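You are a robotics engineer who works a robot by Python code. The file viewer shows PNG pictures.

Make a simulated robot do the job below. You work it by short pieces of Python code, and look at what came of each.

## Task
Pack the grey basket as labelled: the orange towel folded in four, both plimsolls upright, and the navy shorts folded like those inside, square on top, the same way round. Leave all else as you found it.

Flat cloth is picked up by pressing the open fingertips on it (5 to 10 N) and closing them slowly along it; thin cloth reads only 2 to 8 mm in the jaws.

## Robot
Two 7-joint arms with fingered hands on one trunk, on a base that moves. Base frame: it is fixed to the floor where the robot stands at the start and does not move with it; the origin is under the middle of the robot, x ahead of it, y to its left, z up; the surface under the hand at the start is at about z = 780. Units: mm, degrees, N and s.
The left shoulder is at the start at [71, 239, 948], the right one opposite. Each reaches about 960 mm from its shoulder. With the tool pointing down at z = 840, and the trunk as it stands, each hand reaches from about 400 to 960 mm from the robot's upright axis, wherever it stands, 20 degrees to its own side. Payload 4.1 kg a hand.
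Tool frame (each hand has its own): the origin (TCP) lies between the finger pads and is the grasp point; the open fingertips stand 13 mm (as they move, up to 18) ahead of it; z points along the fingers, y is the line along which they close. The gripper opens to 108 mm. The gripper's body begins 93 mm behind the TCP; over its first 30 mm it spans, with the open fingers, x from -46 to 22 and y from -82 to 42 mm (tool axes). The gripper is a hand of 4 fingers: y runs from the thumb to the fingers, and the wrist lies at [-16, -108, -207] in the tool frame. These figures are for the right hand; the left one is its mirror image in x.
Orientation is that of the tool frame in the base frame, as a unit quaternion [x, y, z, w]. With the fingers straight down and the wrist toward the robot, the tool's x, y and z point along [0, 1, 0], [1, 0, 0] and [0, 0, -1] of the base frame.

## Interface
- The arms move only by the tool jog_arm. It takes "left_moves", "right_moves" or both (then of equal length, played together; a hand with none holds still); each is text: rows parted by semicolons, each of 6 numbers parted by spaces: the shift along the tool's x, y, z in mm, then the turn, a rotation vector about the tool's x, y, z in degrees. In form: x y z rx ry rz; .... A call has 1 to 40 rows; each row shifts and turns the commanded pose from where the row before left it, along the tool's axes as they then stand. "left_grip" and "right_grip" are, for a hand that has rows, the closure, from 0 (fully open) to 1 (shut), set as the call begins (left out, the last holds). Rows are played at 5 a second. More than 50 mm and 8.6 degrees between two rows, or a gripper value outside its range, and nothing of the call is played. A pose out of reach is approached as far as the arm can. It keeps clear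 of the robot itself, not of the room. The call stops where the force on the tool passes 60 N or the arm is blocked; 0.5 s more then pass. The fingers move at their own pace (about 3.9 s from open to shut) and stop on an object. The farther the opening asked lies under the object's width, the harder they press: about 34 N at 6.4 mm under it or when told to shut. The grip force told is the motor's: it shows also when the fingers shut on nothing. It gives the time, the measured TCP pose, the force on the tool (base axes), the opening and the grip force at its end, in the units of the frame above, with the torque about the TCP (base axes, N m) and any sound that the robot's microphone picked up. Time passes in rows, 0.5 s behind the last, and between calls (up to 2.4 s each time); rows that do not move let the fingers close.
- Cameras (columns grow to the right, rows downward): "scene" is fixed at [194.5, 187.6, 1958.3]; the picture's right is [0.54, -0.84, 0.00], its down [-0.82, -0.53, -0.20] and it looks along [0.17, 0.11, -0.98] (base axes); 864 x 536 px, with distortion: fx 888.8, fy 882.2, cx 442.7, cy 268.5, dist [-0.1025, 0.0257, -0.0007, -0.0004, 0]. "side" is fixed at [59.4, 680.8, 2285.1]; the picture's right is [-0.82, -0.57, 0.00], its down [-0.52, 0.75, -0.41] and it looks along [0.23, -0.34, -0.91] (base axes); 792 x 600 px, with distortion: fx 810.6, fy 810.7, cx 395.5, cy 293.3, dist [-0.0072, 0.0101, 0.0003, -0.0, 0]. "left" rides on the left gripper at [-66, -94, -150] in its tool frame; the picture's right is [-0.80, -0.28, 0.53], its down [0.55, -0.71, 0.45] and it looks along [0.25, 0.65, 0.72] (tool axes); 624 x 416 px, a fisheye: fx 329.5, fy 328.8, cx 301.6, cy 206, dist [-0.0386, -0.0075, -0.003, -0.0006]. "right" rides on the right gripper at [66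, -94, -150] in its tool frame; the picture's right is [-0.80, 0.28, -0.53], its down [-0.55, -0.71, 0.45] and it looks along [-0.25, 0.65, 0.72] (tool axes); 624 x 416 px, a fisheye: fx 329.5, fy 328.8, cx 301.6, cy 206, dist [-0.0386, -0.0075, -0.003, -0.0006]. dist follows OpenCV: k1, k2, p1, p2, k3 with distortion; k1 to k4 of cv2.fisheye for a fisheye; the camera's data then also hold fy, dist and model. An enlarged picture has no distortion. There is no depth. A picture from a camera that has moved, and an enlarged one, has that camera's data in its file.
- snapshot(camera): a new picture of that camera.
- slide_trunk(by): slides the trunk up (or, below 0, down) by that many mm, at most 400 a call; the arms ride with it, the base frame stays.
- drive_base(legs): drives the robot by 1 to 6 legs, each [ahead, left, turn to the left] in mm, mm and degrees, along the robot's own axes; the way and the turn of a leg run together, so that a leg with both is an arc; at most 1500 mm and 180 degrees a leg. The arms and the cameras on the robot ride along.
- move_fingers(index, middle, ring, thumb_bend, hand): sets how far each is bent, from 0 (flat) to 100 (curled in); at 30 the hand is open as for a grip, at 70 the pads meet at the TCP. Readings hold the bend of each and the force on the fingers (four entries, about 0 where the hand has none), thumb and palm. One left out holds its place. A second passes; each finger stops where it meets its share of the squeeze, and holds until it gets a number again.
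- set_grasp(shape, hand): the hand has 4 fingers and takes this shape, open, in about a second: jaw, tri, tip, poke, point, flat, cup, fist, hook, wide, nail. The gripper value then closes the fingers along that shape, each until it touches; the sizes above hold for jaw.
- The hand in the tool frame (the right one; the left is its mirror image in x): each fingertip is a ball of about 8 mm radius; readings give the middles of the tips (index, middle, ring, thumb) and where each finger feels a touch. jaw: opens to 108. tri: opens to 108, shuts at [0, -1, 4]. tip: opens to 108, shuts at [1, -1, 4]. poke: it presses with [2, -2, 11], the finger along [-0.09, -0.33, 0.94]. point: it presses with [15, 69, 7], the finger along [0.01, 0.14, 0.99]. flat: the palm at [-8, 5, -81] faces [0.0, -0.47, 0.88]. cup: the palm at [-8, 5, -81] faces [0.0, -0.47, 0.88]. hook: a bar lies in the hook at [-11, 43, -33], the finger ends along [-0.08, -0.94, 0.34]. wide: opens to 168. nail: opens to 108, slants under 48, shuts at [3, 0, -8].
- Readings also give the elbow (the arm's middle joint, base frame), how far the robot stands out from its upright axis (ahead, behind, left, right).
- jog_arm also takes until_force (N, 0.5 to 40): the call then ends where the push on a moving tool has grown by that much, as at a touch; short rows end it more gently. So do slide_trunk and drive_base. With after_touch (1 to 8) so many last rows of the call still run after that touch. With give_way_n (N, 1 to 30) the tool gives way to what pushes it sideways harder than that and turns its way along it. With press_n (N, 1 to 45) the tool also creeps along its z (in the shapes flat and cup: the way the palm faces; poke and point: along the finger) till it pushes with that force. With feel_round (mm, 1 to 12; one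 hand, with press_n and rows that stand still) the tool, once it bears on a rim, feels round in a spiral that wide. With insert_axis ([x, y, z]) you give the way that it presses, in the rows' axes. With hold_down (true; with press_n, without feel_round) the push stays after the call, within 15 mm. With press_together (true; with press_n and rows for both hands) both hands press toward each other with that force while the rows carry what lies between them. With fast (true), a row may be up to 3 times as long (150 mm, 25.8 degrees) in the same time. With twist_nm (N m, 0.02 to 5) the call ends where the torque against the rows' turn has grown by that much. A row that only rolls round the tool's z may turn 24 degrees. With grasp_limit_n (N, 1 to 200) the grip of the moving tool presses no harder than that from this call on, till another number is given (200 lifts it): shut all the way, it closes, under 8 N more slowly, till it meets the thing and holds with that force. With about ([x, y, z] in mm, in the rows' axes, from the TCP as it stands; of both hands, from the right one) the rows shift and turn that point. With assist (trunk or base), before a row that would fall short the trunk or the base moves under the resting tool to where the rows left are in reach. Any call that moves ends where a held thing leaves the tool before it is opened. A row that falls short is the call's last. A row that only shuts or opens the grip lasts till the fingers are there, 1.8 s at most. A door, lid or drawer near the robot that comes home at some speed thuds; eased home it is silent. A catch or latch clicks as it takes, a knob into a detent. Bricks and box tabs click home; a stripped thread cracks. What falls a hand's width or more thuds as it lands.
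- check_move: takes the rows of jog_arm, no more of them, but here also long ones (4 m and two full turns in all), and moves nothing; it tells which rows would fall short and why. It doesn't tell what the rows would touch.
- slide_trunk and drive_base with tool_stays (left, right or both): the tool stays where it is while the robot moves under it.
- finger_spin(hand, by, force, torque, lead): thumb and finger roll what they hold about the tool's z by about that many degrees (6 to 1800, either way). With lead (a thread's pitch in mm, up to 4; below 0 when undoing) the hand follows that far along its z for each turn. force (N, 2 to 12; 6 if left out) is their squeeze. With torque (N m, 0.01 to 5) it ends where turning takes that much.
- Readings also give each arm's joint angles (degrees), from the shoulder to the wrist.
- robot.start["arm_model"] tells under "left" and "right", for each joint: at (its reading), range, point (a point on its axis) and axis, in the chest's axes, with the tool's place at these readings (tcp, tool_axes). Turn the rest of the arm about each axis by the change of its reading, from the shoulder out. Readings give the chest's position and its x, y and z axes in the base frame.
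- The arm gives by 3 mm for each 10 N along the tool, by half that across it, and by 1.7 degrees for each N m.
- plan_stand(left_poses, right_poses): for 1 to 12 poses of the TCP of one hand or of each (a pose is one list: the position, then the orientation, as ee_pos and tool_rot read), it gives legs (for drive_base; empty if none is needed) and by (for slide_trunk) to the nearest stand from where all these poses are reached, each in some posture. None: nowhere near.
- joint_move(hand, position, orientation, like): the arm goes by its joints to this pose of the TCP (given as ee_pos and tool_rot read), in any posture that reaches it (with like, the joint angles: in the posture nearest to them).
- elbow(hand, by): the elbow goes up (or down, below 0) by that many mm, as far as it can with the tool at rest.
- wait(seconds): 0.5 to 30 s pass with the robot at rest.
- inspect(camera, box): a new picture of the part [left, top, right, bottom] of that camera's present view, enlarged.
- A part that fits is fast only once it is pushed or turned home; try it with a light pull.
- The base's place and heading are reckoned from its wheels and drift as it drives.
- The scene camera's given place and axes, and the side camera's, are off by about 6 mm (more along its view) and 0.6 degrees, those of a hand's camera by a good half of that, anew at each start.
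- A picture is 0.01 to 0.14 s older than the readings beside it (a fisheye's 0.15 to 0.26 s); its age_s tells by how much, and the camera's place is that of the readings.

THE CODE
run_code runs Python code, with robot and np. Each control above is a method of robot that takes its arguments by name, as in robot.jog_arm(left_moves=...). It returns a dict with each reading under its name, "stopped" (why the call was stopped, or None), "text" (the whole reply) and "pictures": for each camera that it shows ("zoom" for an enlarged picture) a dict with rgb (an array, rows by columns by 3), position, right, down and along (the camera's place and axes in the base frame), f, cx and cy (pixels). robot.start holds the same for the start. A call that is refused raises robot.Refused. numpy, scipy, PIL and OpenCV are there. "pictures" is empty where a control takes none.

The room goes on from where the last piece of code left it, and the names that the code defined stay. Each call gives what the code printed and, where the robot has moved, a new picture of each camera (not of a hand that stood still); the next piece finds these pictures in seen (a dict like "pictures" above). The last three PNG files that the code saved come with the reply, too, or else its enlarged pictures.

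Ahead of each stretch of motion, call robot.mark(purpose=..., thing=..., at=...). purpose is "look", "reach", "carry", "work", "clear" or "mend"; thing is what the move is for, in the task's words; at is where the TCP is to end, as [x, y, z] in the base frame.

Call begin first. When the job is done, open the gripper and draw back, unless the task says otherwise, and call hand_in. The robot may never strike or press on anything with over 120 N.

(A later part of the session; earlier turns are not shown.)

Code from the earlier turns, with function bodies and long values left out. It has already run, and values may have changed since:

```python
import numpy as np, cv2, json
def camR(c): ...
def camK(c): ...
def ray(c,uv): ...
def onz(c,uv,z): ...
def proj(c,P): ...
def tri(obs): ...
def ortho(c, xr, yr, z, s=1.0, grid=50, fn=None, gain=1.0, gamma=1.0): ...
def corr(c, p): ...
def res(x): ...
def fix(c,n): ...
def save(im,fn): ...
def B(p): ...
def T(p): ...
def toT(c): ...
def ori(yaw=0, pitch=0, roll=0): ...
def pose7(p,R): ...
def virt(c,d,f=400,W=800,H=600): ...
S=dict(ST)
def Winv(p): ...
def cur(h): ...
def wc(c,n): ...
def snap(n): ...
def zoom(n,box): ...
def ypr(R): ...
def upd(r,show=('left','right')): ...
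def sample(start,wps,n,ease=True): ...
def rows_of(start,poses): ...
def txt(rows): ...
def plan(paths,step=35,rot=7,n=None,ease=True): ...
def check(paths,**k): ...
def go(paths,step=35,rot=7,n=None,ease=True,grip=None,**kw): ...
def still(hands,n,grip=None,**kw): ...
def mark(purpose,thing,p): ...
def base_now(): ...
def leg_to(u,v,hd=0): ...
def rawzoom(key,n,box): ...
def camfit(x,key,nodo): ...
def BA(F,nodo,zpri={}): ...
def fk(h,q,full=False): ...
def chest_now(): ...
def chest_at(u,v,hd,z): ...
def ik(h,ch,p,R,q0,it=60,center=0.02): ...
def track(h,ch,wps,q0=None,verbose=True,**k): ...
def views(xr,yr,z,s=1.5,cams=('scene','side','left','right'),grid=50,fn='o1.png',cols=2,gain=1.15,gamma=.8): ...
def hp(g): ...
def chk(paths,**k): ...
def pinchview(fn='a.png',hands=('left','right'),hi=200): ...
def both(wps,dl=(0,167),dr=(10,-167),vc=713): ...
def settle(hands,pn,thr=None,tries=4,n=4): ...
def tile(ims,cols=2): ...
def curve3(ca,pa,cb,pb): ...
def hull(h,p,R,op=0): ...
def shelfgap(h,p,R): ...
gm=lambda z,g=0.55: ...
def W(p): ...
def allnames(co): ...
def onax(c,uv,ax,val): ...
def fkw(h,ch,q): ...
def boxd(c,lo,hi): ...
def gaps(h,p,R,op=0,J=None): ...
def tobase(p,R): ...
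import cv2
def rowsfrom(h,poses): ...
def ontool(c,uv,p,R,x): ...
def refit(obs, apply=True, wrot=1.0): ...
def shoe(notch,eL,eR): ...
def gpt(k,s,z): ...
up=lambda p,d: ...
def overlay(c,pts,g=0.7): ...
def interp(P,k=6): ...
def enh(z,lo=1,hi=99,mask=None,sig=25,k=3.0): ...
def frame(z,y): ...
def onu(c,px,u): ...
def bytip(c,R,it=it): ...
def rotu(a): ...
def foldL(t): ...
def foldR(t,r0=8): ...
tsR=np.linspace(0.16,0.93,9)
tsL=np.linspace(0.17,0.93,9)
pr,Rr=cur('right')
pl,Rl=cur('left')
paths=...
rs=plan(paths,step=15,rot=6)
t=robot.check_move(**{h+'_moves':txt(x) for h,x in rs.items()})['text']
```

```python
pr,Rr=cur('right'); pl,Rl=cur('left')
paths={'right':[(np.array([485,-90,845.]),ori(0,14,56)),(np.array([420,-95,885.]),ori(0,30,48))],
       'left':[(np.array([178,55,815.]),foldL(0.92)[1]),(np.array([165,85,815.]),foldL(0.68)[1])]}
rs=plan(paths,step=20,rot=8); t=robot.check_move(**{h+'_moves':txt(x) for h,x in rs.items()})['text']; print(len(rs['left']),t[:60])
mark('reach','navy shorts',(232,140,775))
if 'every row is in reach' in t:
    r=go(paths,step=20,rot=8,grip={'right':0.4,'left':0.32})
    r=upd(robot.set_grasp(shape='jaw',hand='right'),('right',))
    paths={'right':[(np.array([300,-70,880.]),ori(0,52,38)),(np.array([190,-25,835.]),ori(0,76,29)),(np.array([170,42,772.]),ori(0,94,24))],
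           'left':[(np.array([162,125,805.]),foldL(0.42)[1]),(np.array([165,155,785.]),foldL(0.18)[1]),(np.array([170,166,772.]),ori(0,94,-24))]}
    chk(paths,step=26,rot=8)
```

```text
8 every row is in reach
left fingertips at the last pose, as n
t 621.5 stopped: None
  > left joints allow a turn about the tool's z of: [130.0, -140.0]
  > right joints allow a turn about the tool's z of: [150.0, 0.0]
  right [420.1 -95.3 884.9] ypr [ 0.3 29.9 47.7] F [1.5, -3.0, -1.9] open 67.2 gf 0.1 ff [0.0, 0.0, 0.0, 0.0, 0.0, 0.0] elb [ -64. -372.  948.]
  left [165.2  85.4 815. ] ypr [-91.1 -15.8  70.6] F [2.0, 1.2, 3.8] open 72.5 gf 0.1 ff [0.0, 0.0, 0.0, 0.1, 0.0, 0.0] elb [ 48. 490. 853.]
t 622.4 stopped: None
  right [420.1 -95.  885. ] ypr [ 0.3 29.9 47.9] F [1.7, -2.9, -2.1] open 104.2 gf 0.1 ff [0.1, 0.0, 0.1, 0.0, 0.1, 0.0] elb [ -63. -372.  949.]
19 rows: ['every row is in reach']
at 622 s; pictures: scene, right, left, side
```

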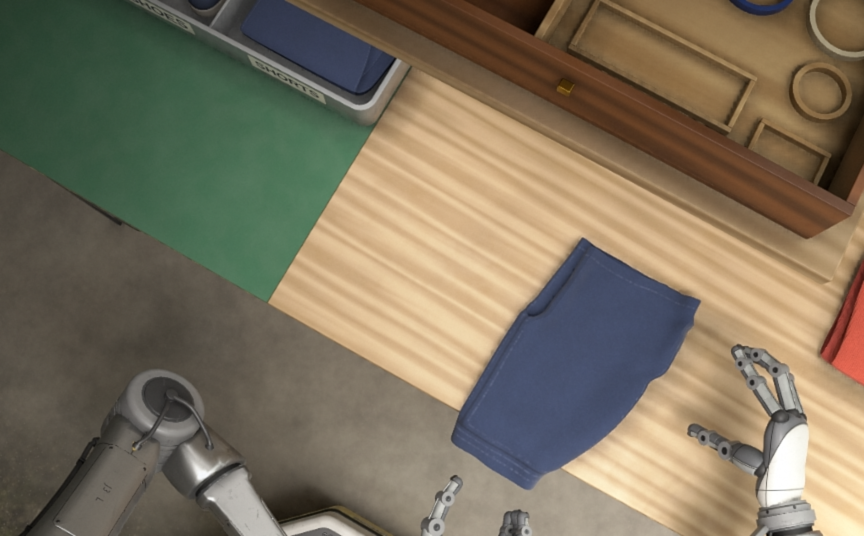

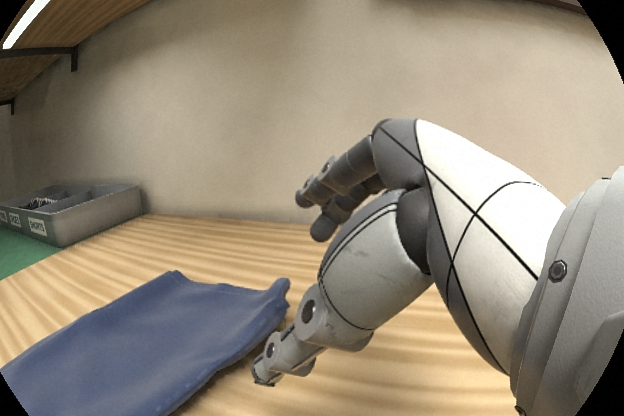

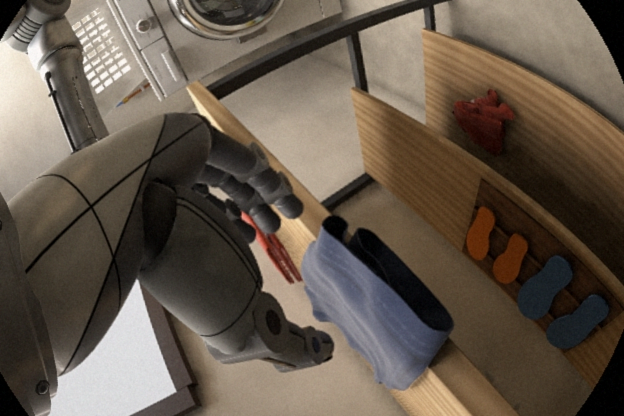

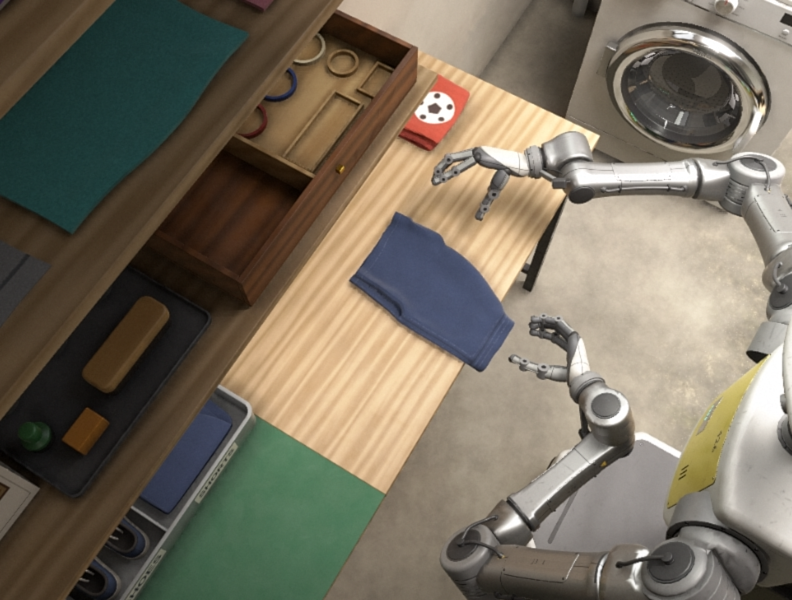

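```python
r=go(paths,step=26,rot=8,grip={'right':0.25,'left':0.25})
c=views((170,600),(-130,230),790,s=2,cams=('scene','side'),fn='o1.png',gamma=.55)
zl=snap('left'); zr=snap('right'); save(tile([gm(zl,.5),gm(zr,.5)]),'o2.png'); print(S['left_fingertips'],S['right_fingertips'])
```

```text
t 627.3 stopped: None
  > left joints allow a turn about the tool's z of: [100.0, -50.0]
  > right joints allow a turn about the tool's z of: [70.0, -290.0]
  right [170.7  43.1 771.8] ypr [ 179.1   86.1 -155.3] F [1.8, -3.0, -1.6] open 84.3 gf 0.1 ff [0.1, 0.0, 0.0, 0.0, 0.1, 0.0] elb [-306. -159.  769.]
  left [170.6 167.3 771.5] ypr [-174.9   85.7  150.9] F [1.3, 3.2, 3.5] open 81.2 gf 0.2 ff [0.0, 0.0, 0.1, 0.0, 0.0, 0.1] elb [-47. 555. 813.]
[[-8.7, 47.4, 4.1], [9.1, 47.8, 4.0], [27.3, 48.0, 1.4], [5.3, -48.2, 3.2]] [[9.3, 47.8, 4.0], [-9.6, 47.8, 3.2], [-26.6, 49.6, -0.2], [-4.7, -47.0, 3.0]]
at 627 s; pictures: scene, right, left, side, o1.png, o2.png
```

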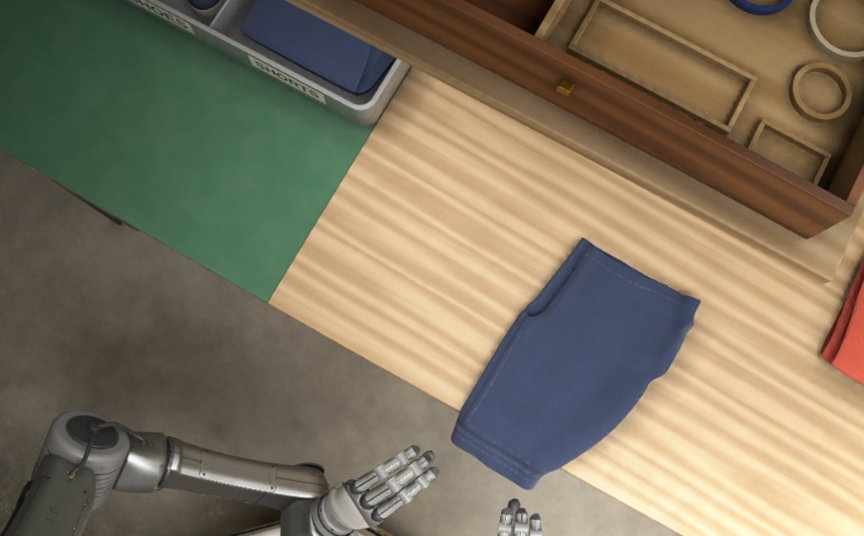

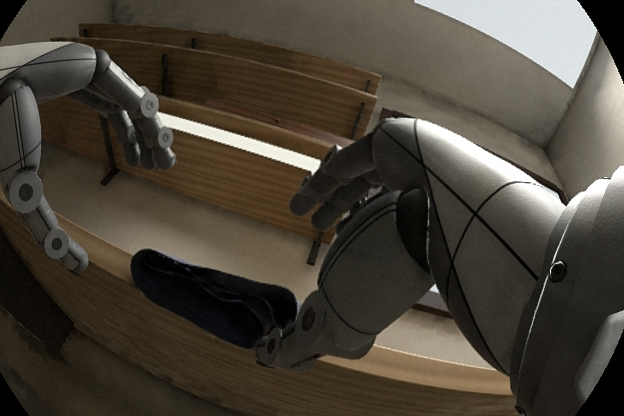

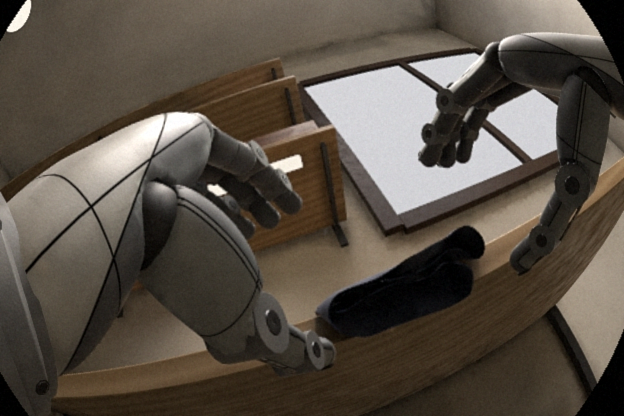

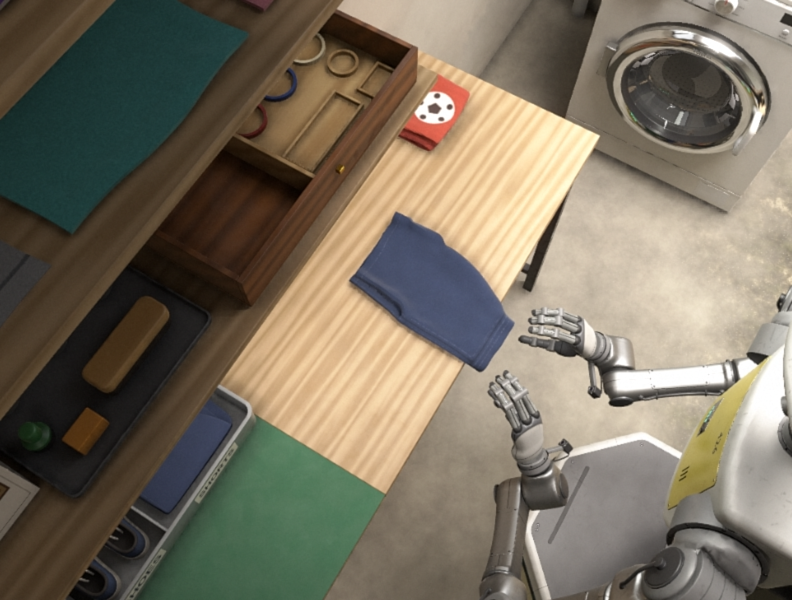

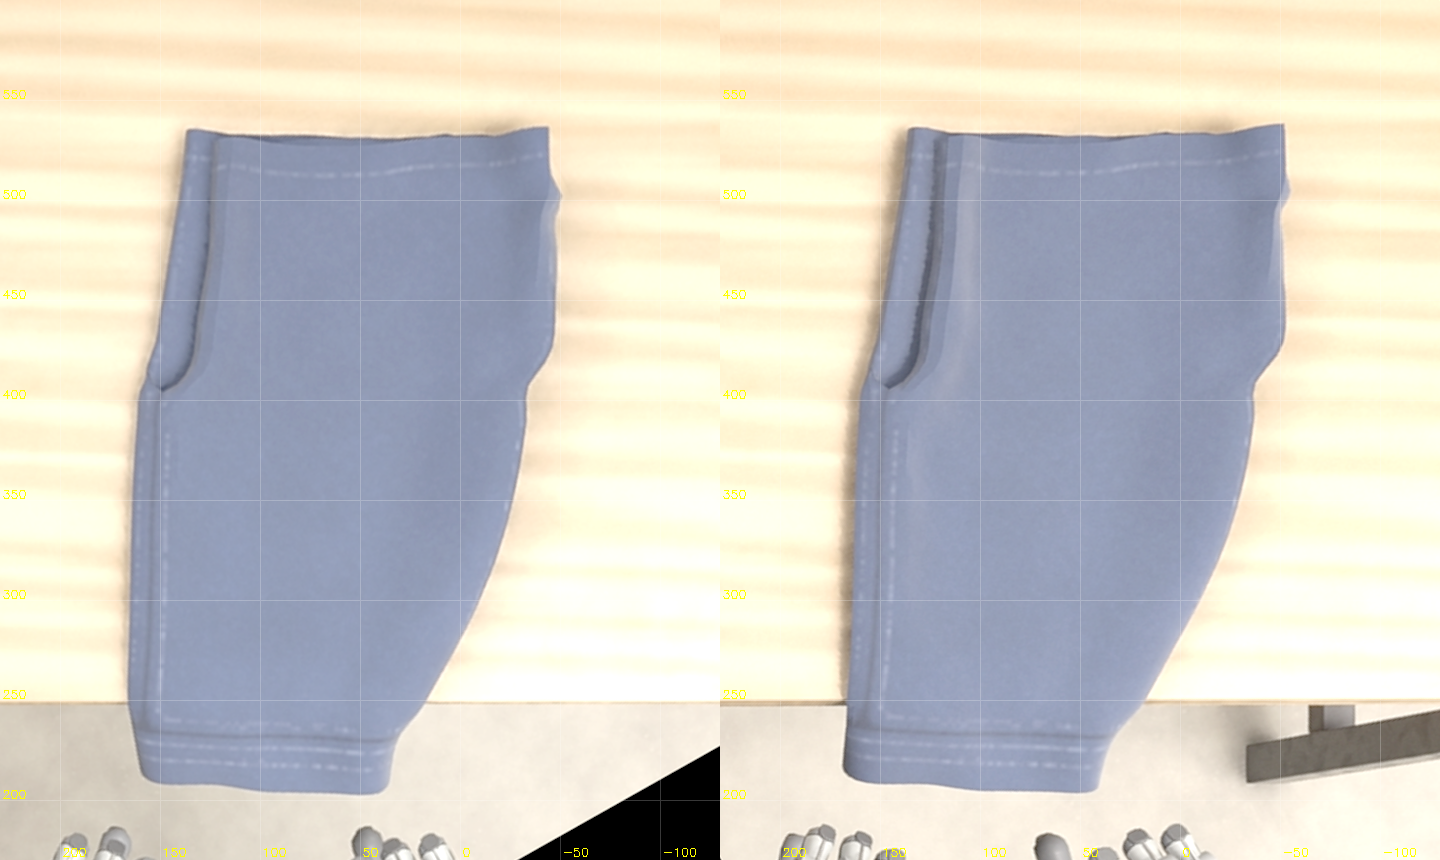

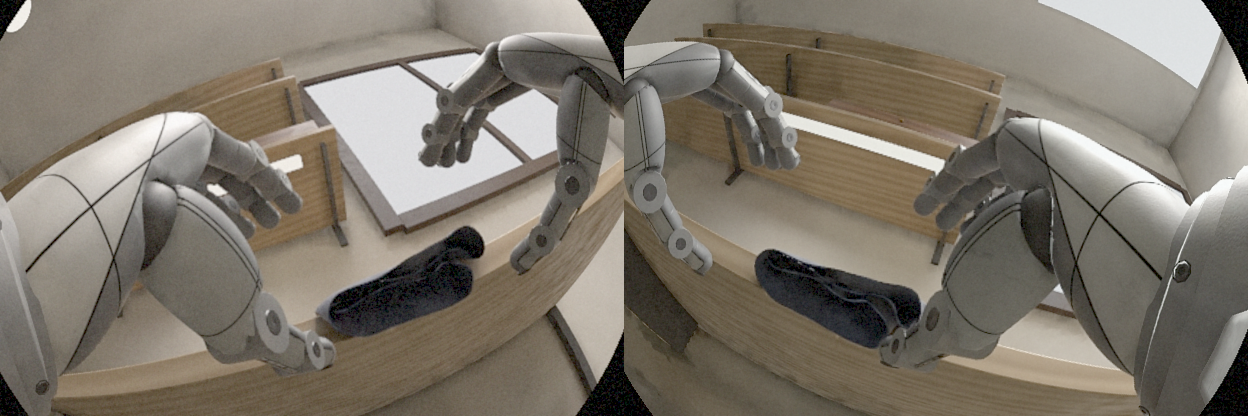

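```python
zl=zoom('left',[305,205,500,355]); zr=zoom('right',[120,225,315,375]); save(tile([gm(zl,.36),gm(zr,.36)]),'o2.png')
print(zl['position'],zr['position'])
```

```text
[ 17.9 168.5 667.8] [ 10.   39.9 667.7]
at 627 s; pictures: o2.png
```

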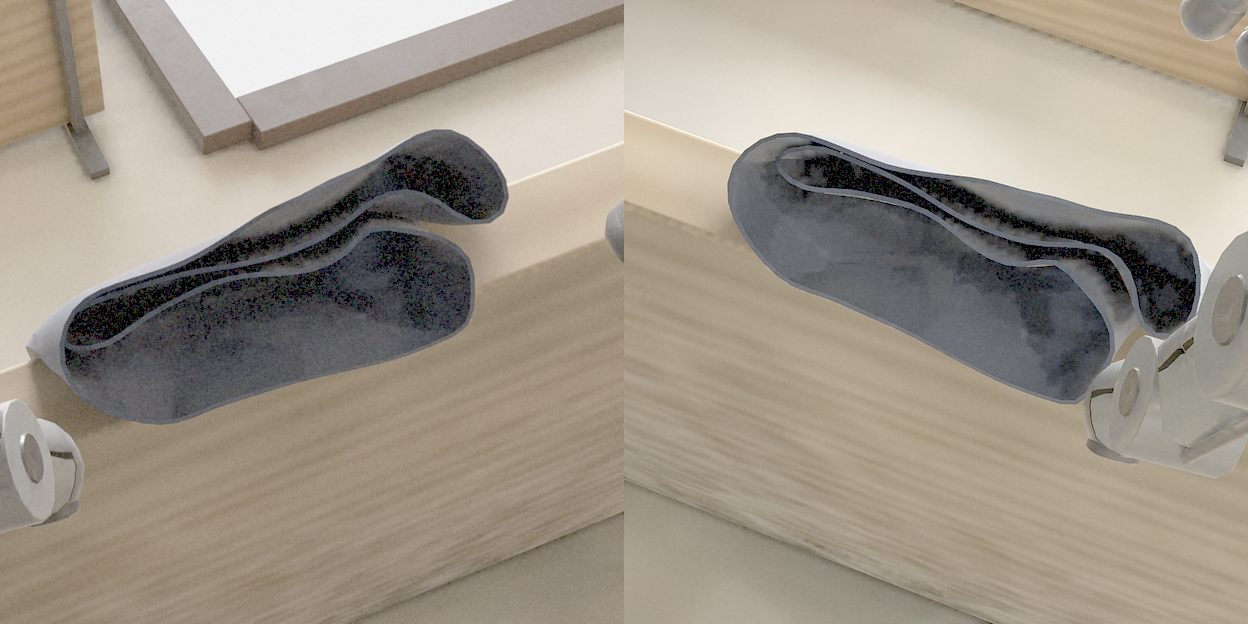

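```python
for a,b in [((468,322),(483,365)),((440,342),(452,402)),((175,422),(160,285)),((80,398),(108,212)),((375,230),(428,262)),((440,130),(545,222)),((480,222),(545,335)),((75,348),(155,160))]:
    print(a,b,tri([(zl,a),(zr,b)]))
for u in (215,225,235): print(u,[onu(zl,p,u) for p in [(175,422),(300,382),(440,342)]],[onu(zr,p,u) for p in [(160,285),(300,343),(452,402)]])
```

```text
(468, 322) (483, 365) (array([245.8,  49.7, 749.6]), [6.1, 6.1])
(440, 342) (452, 402) (array([259.9,  54.5, 747.1]), [1.5, 1.5])
(175, 422) (160, 285) (array([237.7, 137.8, 743.2]), [0.1, 0.1])
(80, 398) (108, 212) (array([230.1, 159.1, 754.1]), [0.4, 0.4])
(375, 230) (428, 262) (array([215.7,  71.1, 763.8]), [0.8, 0.8])
(440, 130) (545, 222) (array([201.9,  45.4, 777.8]), [1.4, 1.4])
(480, 222) (545, 335) (array([233.1,  35.7, 763.8]), [0.8, 0.8])
(75, 348) (155, 160) (array([226.9, 155.8, 768.5]), [2.0, 2.0])
215 [array([215. , 141. , 735.3]), array([215. , 110.1, 733.8]), array([215. ,  75.8, 731.1])] [array([215. , 128.1, 735.7]), array([215. ,  90.8, 734.5]), array([215. ,  51.9, 734.1])]
225 [array([225. , 139.6, 738.8]), array([225. , 107.1, 737.2]), array([225. ,  71.1, 734.3])] [array([225. , 132.4, 739.1]), array([225. ,  93.2, 737.8]), array([225. ,  52.4, 737.3])]
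235 [array([235. , 138.2, 742.2]), array([235. , 104.2, 740.5]), array([235. ,  66.4, 737.5])] [array([235. , 136.7, 742.4]), array([235. ,  95.7, 741.1]), array([235. ,  53. , 740.6])]
at 627 s; pictures: none, as the robot has not moved
```

```python
print([onu(zl,p,249) for p in [(560,163),(560,247),(600,233)]],[onu(zr,p,249) for p in [(50,130),(50,213)]])
thL=np.array(S['left_fingertips'][3]); thR=np.array(S['right_fingertips'][3])
RL=ori(0,92,-24); RR=ori(0,92,24)
paths={'left':[bytip((215,152,724),RL,thL),bytip((251,139,725),RL,thL)],'right':[bytip((215,57,723),RR,thR),bytip((251,68,723.5),RR,thR)]}
print([p.round(1) for p,R in paths['left']],[p.round(1) for p,R in paths['right']])
chk(paths,step=14,rot=5)
HL=hull('left',*paths['left'][-1],op=82); HR=hull('right',*paths['right'][-1],op=82)
print(min(np.linalg.norm(a-b)-ra-rb for a,ra in HL for b,rb in HR))
```

```text
[array([249. ,  -8.6, 778.7]), array([249. ,  12. , 754.6]), array([249. ,  -0.8, 754.4])] [array([249. , 202.3, 778.7]), array([249. , 183.4, 755. ])]
[array([208.2, 148.5, 772. ]), array([244.2, 135.5, 773. ])] [array([208.7,  60.1, 769.8]), array([244.7,  71.1, 770.3])]
8 rows: ['every row is in reach']
15.875687247617194
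at 627 s; pictures: scene, side
```

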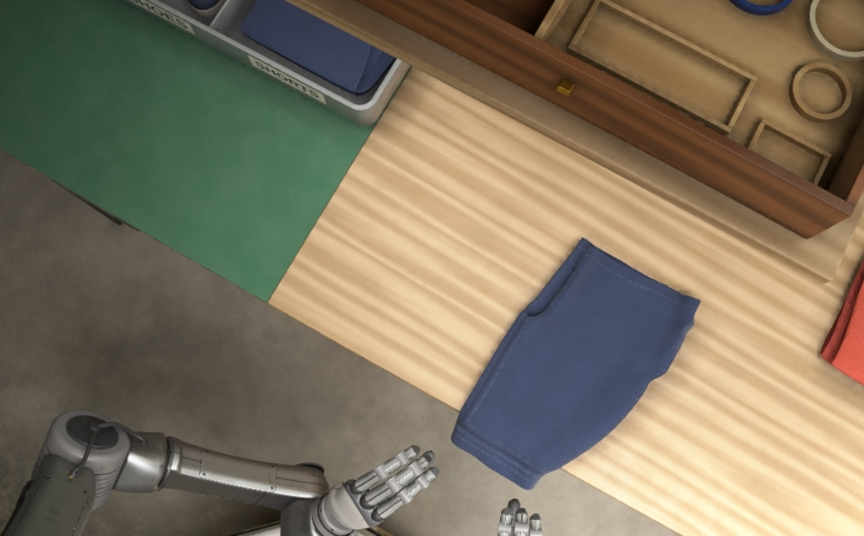

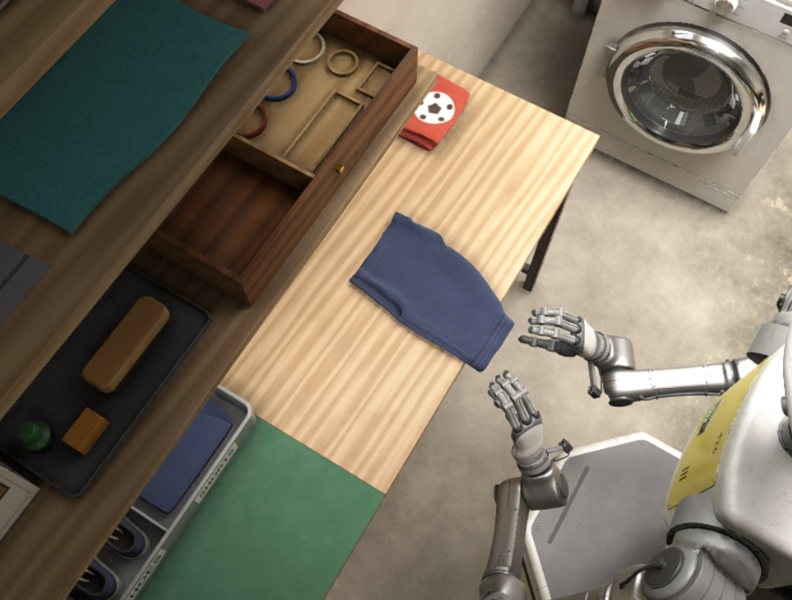

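```python
paths={'left':[bytip((215,156,726),RL,thL),bytip((252,143,728),RL,thL)],'right':[bytip((215,53,724),RR,thR),bytip((253,65,725),RR,thR)]}
r=go(paths,step=14,rot=5)
zl=zoom('left',[250,230,450,410]); zr=zoom('right',[170,230,370,410]); save(tile([gm(zl,.4),gm(zr,.4)]),'o2.png')
```

```text
t 629.4 stopped: None
  > left joints allow a turn about the tool's z of: [100.0, -50.0]
  > right joints allow a turn about the tool's z of: [60.0, -300.0]
  left [246.  139.5 775.8] ypr [172.1  88.  164. ] F [2.1, 3.8, 4.3] open 81.2 gf 0.1 ff [0.0, 0.0, 0.0, 0.0, 0.1, 0.0] elb [-11. 521. 819.]
  right [246.5  68.4 772.1] ypr [-174.5   87.7 -161.4] F [1.5, -2.5, -3.4] open 84.3 gf 0.1 ff [0.0, 0.0, 0.0, 0.0, 0.1, 0.0] elb [-241. -134.  754.]
at 629 s; pictures: scene, right, left, side, o2.png
```

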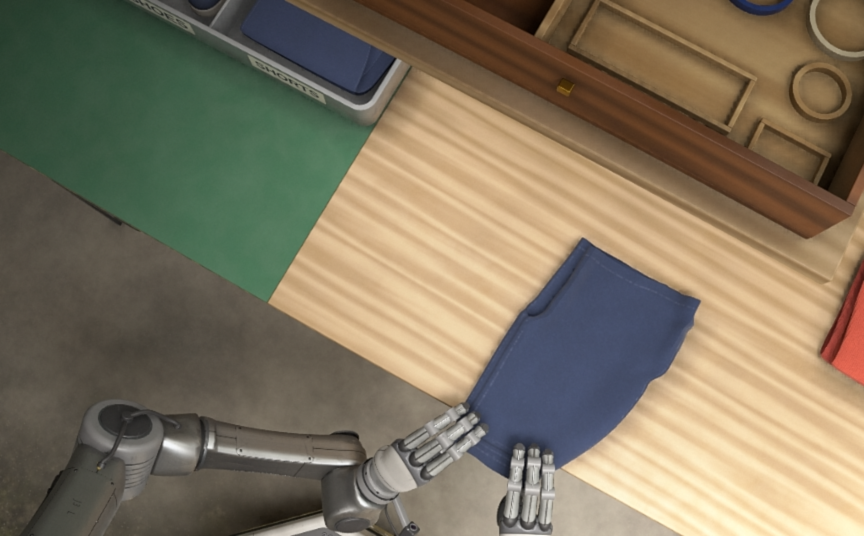

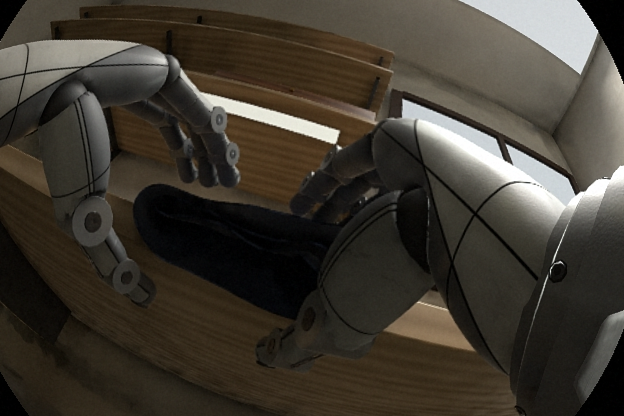

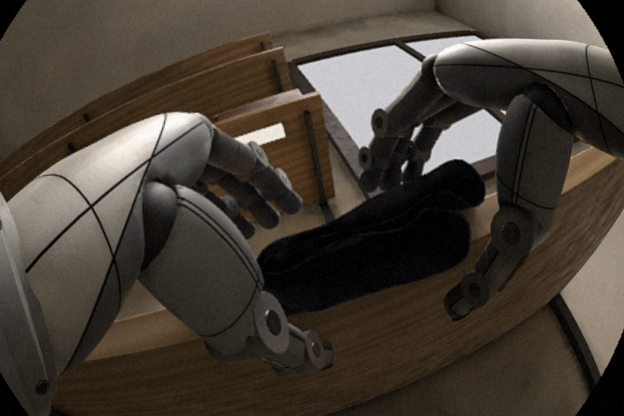

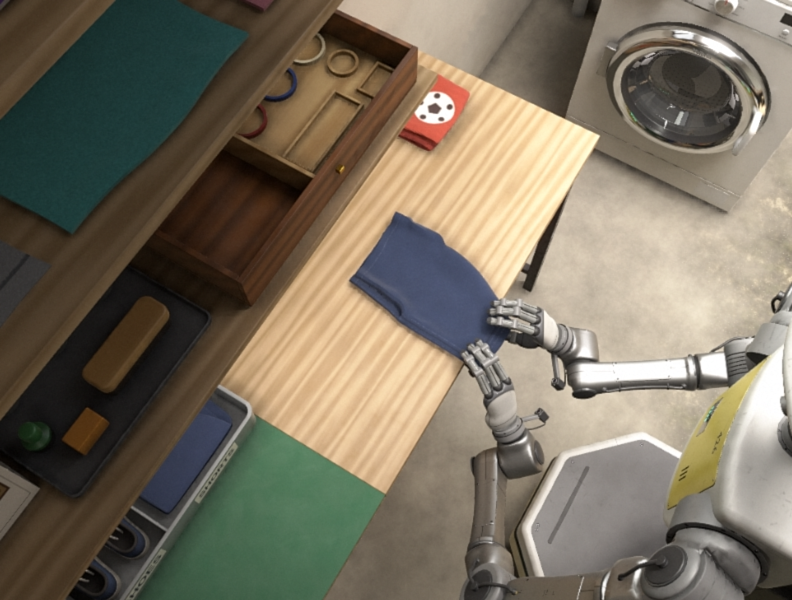

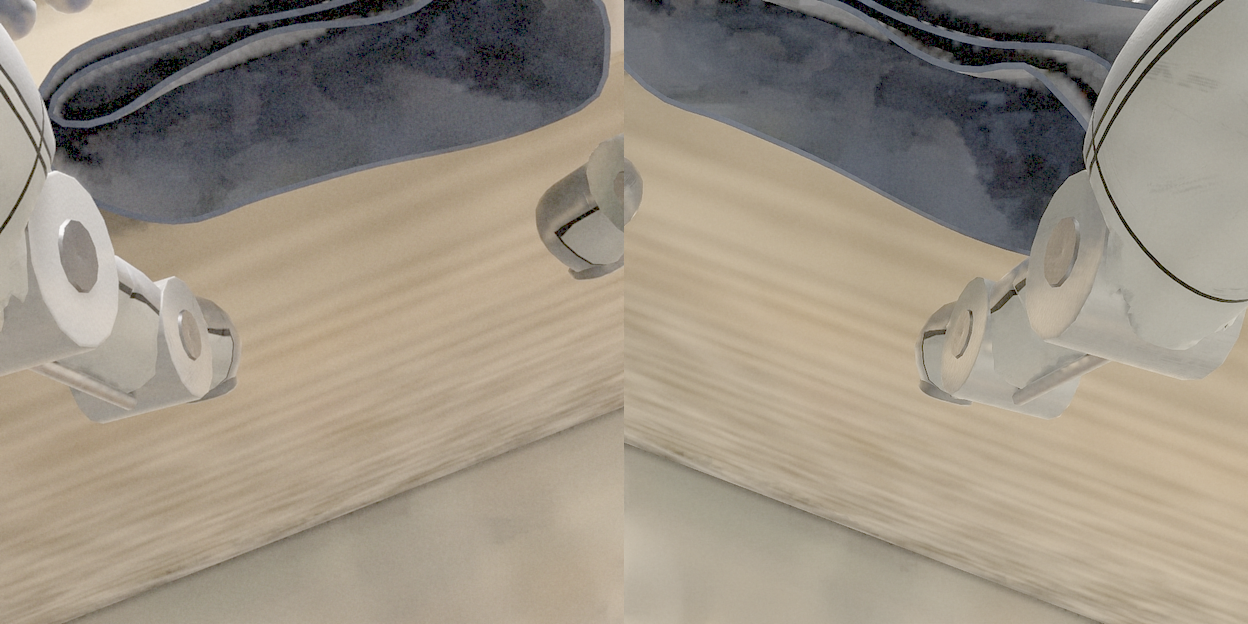

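```python
print(cur('left'), cur('right'))
```

```text
(array([246. , 139.5, 775.8]), array([[ 0.4, -0. ,  0.9],
       [ 0.9,  0. , -0.4],
       [ 0. ,  1. ,  0. ]])) (array([246.5,  68.4, 772.1]), array([[-0.4, -0. ,  0.9],
       [ 0.9, -0. ,  0.4],
       [-0. ,  1. ,  0. ]]))
at 629 s; pictures: none, as the robot has not moved
```

```python
np.set_printoptions(precision=1,suppress=True)
cl=snap('left'); cr=snap('right')
save(tile([cv2.resize(gm(cl,0.7),None,fx=1.4,fy=1.4),cv2.resize(gm(cr,0.7),None,fx=1.4,fy=1.4)]),'o2.png')
vv=views((150,620),(-120,260),785,s=2,cams=('scene','side'))
print({k:v for k,v in S.items() if k not in ('text',)})
```

```text
{'stopped': None, 'clock': 629.4, 'left_ee_pos': [232.1, 119.3, 775.8], 'left_tool_rot': [0.579, 0.385, 0.404, 0.595], 'left_force': [2.1, 3.8, 4.3], 'left_wrist_torque': [0.18, 0.43, -0.6], 'left_opening': 81.2, 'left_finger_force': 0.1, 'left_shape': 'jaw', 'left_bend': [40.0, 40.0, 40.0, 40.0], 'left_finger forces': [0.0, 0.0, 0.0, 0.0, 0.1, 0.0], 'left_fingertips': [[-8.7, 47.4, 4.1], [9.1, 47.8, 4.0], [27.3, 48.0, 1.4], [5.3, -48.2, 3.2]], 'left_joint angles': [29.0, 23.5, -79.9, 74.5, -110.0, -80.1, 142.1], 'left_elbow': [-36.0, 493.0, 819.1], 'right_ee_pos': [234.7, 48.2, 772.1], 'right_tool_rot': [0.365, 0.59, 0.608, 0.387], 'right_force': [1.5, -2.5, -3.4], 'right_wrist_torque': [0.14, -0.74, 0.63], 'right_opening': 84.3, 'right_finger_force': 0.1, 'right_shape': 'jaw', 'right_bend': [40.0, 40.0, 40.0, 38.0], 'right_finger forces': [0.0, 0.0, 0.0, 0.0, 0.1, 0.0], 'right_fingertips': [[9.3, 47.8, 4.0], [-9.6, 47.8, 3.2], [-26.6, 49.6, -0.2], [-4.7, -47.0, 3.0]], 'right_joint angles': [-7.8, 12.7, -32.7, 93.0, 13.0, 49.9, -9.0], 'right_elbow': [-247.0, -168.0, 754.0], 'trunk travel left (down, up)': [-638.0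, 302.0], 'robot x, y, heading': [-295.4, 138.0, 1.8], 'stands out': [550.0, 290.0, 420.0, 380.0], 'chest position': [-294.7, 137.1, 1130.8], 'chest axes': [[0.9996, 0.0281, -0.0023], [-0.0281, 0.9996, 0.0001], [0.0023, 0.0, 1.0]], 'arm_model': {'left': {'at': [1.3, 82.98, 34.54, 129.92, 84.4, -92.6, 36.01], 'range': [[-66.0, 170.0], [-23.0, 147.0], [-147.0, 147.0], [2.0, 144.0], [-164.0, 164.0], [-115.0, 115.0], [-172.0, 172.0]], 'point': [[66.7, 163.5, 0.9], [67.2, 237.1, 1.1], [68.3, 351.2, -12.7], [96.5, 619.2, -26.4], [178.0, 582.2, 37.9], [346.5, 502.6, 179.0], [379.9, 502.8, 135.3]], 'axis': [[0.001, -0.9547, -0.2977], [0.9997, -0.0067, 0.0251], [-0.0097, -0.9927, 0.1198], [0.5867, -0.1027, -0.8033], [-0.6148, 0.5892, -0.5243], [-0.4673, -0.8077, -0.3596], [-0.6067, -0.0028, 0.7949]], 'slides': [False, False, False, False, False, False, False], 'tcp': [456.0, 487.2, -27.3], 'tool_axes': [[-0.0001, 1.0, 0.0035], [1.0, 0.0, 0.0062], [0.0062, 0.0035, -1.0]]}, 'right': {'at': [106.45, 29.48, -64.21, 78.02, -108.82, 92.77, -110.81], 'range': [[-66.0, 170.0], [-23.0, 147.0], [-147.0, 147.0], [2.0, 144.0], [-164.0, 164.0], [-115.0, 115.0], [-172.0, 172.0]], 'point': [[66.7, -167.8, 0.2], [87.5, -233.2, 26.7], [195.0, -247.2, 64.7], [447.7, -249.1, 159.3], [502.9, -160.8, 195.4], [511.3, 71.9, 216.2], [544.7, 72.0, 172.5]], 'axis': [[-0.001, -0.956, 0.2934], [0.2864, -0.2814, -0.9159], [0.9359, -0.1224, 0.3302], [-0.347, -0.1607, 0.924], [0.253, 0.9327, 0.2573], [-0.7428, 0.3576, -0.566], [0.6069, 0.0027, -0.7948]], 'slides': [False, False, False, False, False, False, False], 'tcp': [620.9, 88.8, 10.0], 'tool_axes': [[0.0003, 1.0, 0.0036], [1.0, -0.0003, 0.0064], [0.0064, 0.0036, -1.0]]}}, "left joints allow a turn about the tool's z of": [100.0, -50.0], "right joints allow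 a turn about the tool's z of": [60.0, -300.0], 'left_mean force': [0.66, 3.24, 2.9], 'right_mean force': [0.16, -2.68, 4.28], 'stopped in row 8 (right hand)': 'the held thing left the tool; the commanded pose is now the measured one', 'stopped in row 5 (right hand)': 'the held thing left the tool; the commanded pose is now the measured one', 'stopped in row 3 (left hand)': 'the held thing left the tool; the commanded pose is now the measured one', 'left_touch': [None, None, None, [3.7, -25.4, 5.7]], 'right_touch': [None, None, None, [4.3, -16.4, 13.6]], 'right hand out of reach, approached as far as the arm can': 'row 1 (row 1: the arm is stretched; short by 2.0 mm and 0.0 degrees)', 'stopped in row 3 (right hand)': 'the held thing left the tool; the commanded pose is now the measured one'}
at 629 s; pictures: o2.png, o1.png
```

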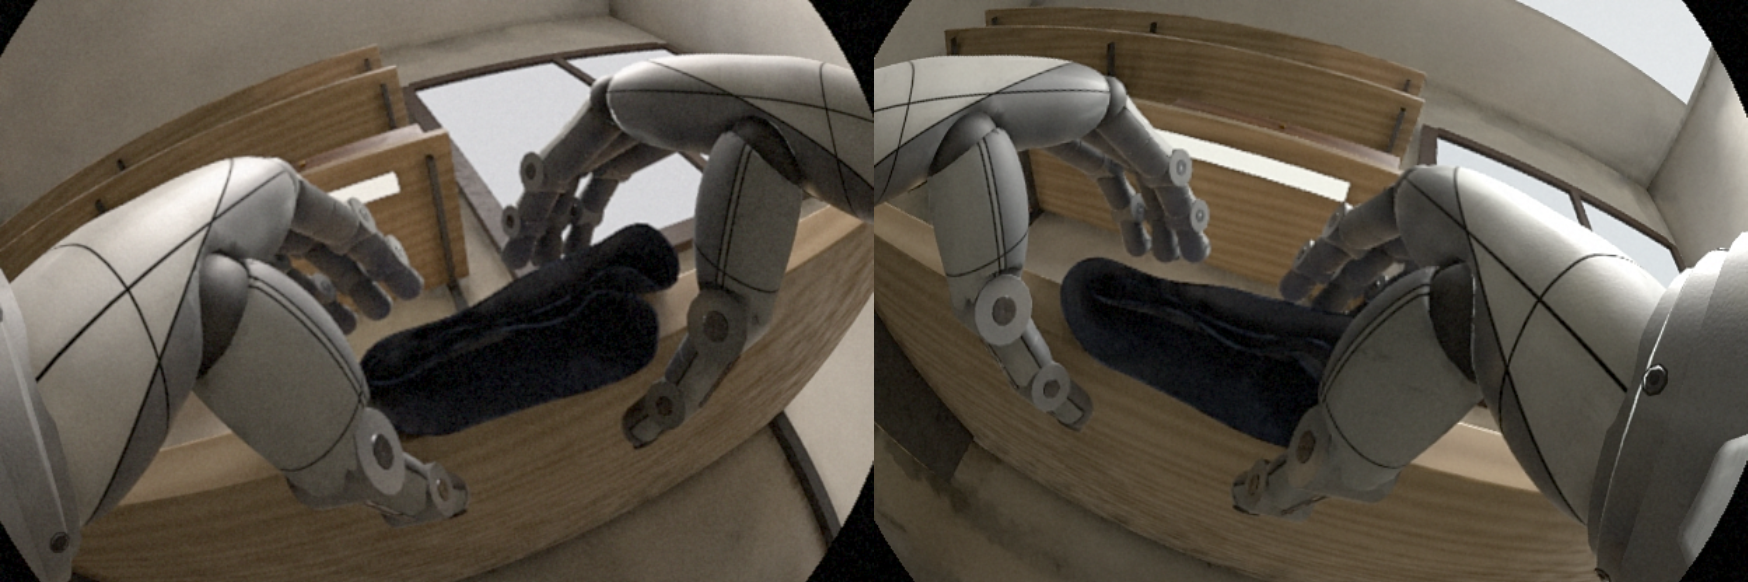

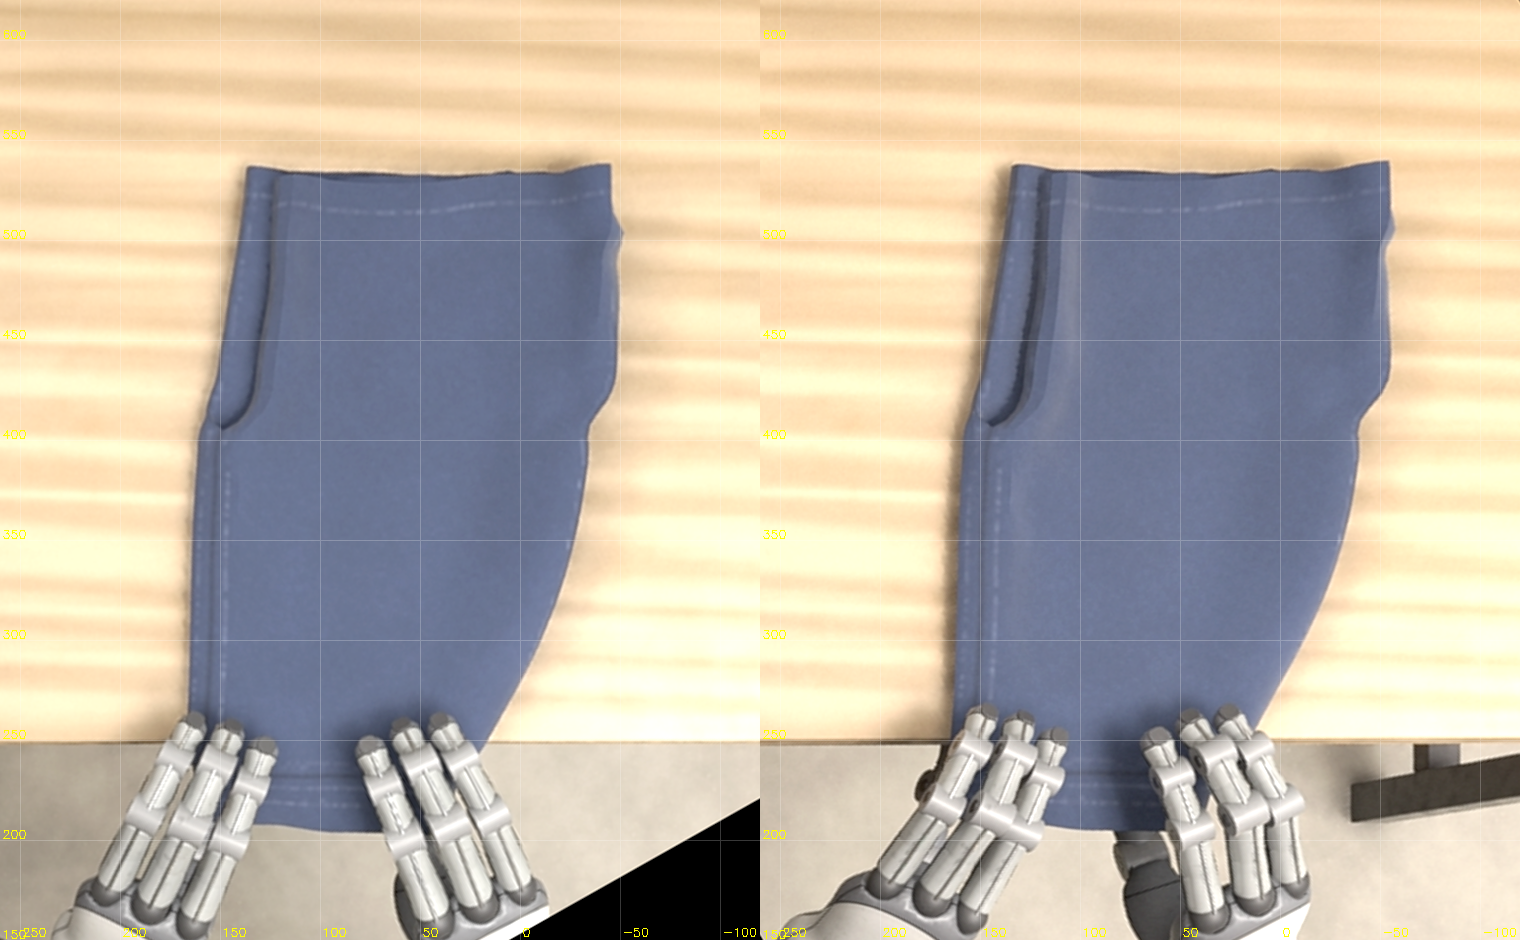

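```python
du=np.cumsum([5.5,5.5,2.2,2.2,2.0,1.8,1,0.8,0.5,0.3,0,0,0,0,0,0])
dzL=np.minimum(np.arange(1,17)*0.55,5.0); dzR=np.minimum(np.arange(1,17)*0.9,8.5)
pL,RLc=cur('left'); pR,RRc=cur('right')
PL=[(pL+np.array((-a,0,b)),RLc) for a,b in zip(du,dzL)]
PR=[(pR+np.array((-a,0,b)),RRc) for a,b in zip(du,dzR)]
mark('reach','navy shorts (waistband)',(PL[-1][0]+PR[-1][0])/2)
r=upd(robot.jog_arm(left_moves=rowsfrom('left',PL),right_moves=rowsfrom('right',PR),left_grip=1,right_grip=1,grasp_limit_n=15))
cl=snap('left'); cr=snap('right')
save(tile([cv2.resize(gm(cl,0.55),None,fx=1.4,fy=1.4),cv2.resize(gm(cr,0.55),None,fx=1.4,fy=1.4)]),'o2.png')
vv=views((150,620),(-120,260),785,s=2,cams=('scene','side'))
print(S['left_fingertips'],S['right_fingertips'])
```

```text
t 633.1 stopped: None
  > left joints allow a turn about the tool's z of: [100.0, -50.0]
  > right joints allow a turn about the tool's z of: [50.0, -300.0]
  left [224.  139.2 780.5] ypr [172.1  88.  163.9] F [3.7, 4.1, 3.9] open 0.0 gf 15.1 ff [0.1, 0.0, 0.0, 0.1, 0.0, 0.0] elb [-21. 527. 815.]
  right [225.   68.2 781. ] ypr [-174.6   87.7 -161.5] F [2.2, -0.9, -2.1] open 0.0 gf 15.2 ff [0.0, 0.0, 0.0, 0.1, 0.0, 0.1] elb [-263. -136.  757.]
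[[-8.6, 1.7, 5.0], [9.8, 4.1, 6.3], [27.6, 0.9, 1.8], [-0.4, -13.9, 4.4]] [[9.1, -0.3, 2.2], [-10.1, 2.9, 5.5], [-27.5, 1.4, -0.3], [0.5, -17.0, 5.5]]
at 633 s; pictures: scene, right, left, side, o2.png, o1.png
```

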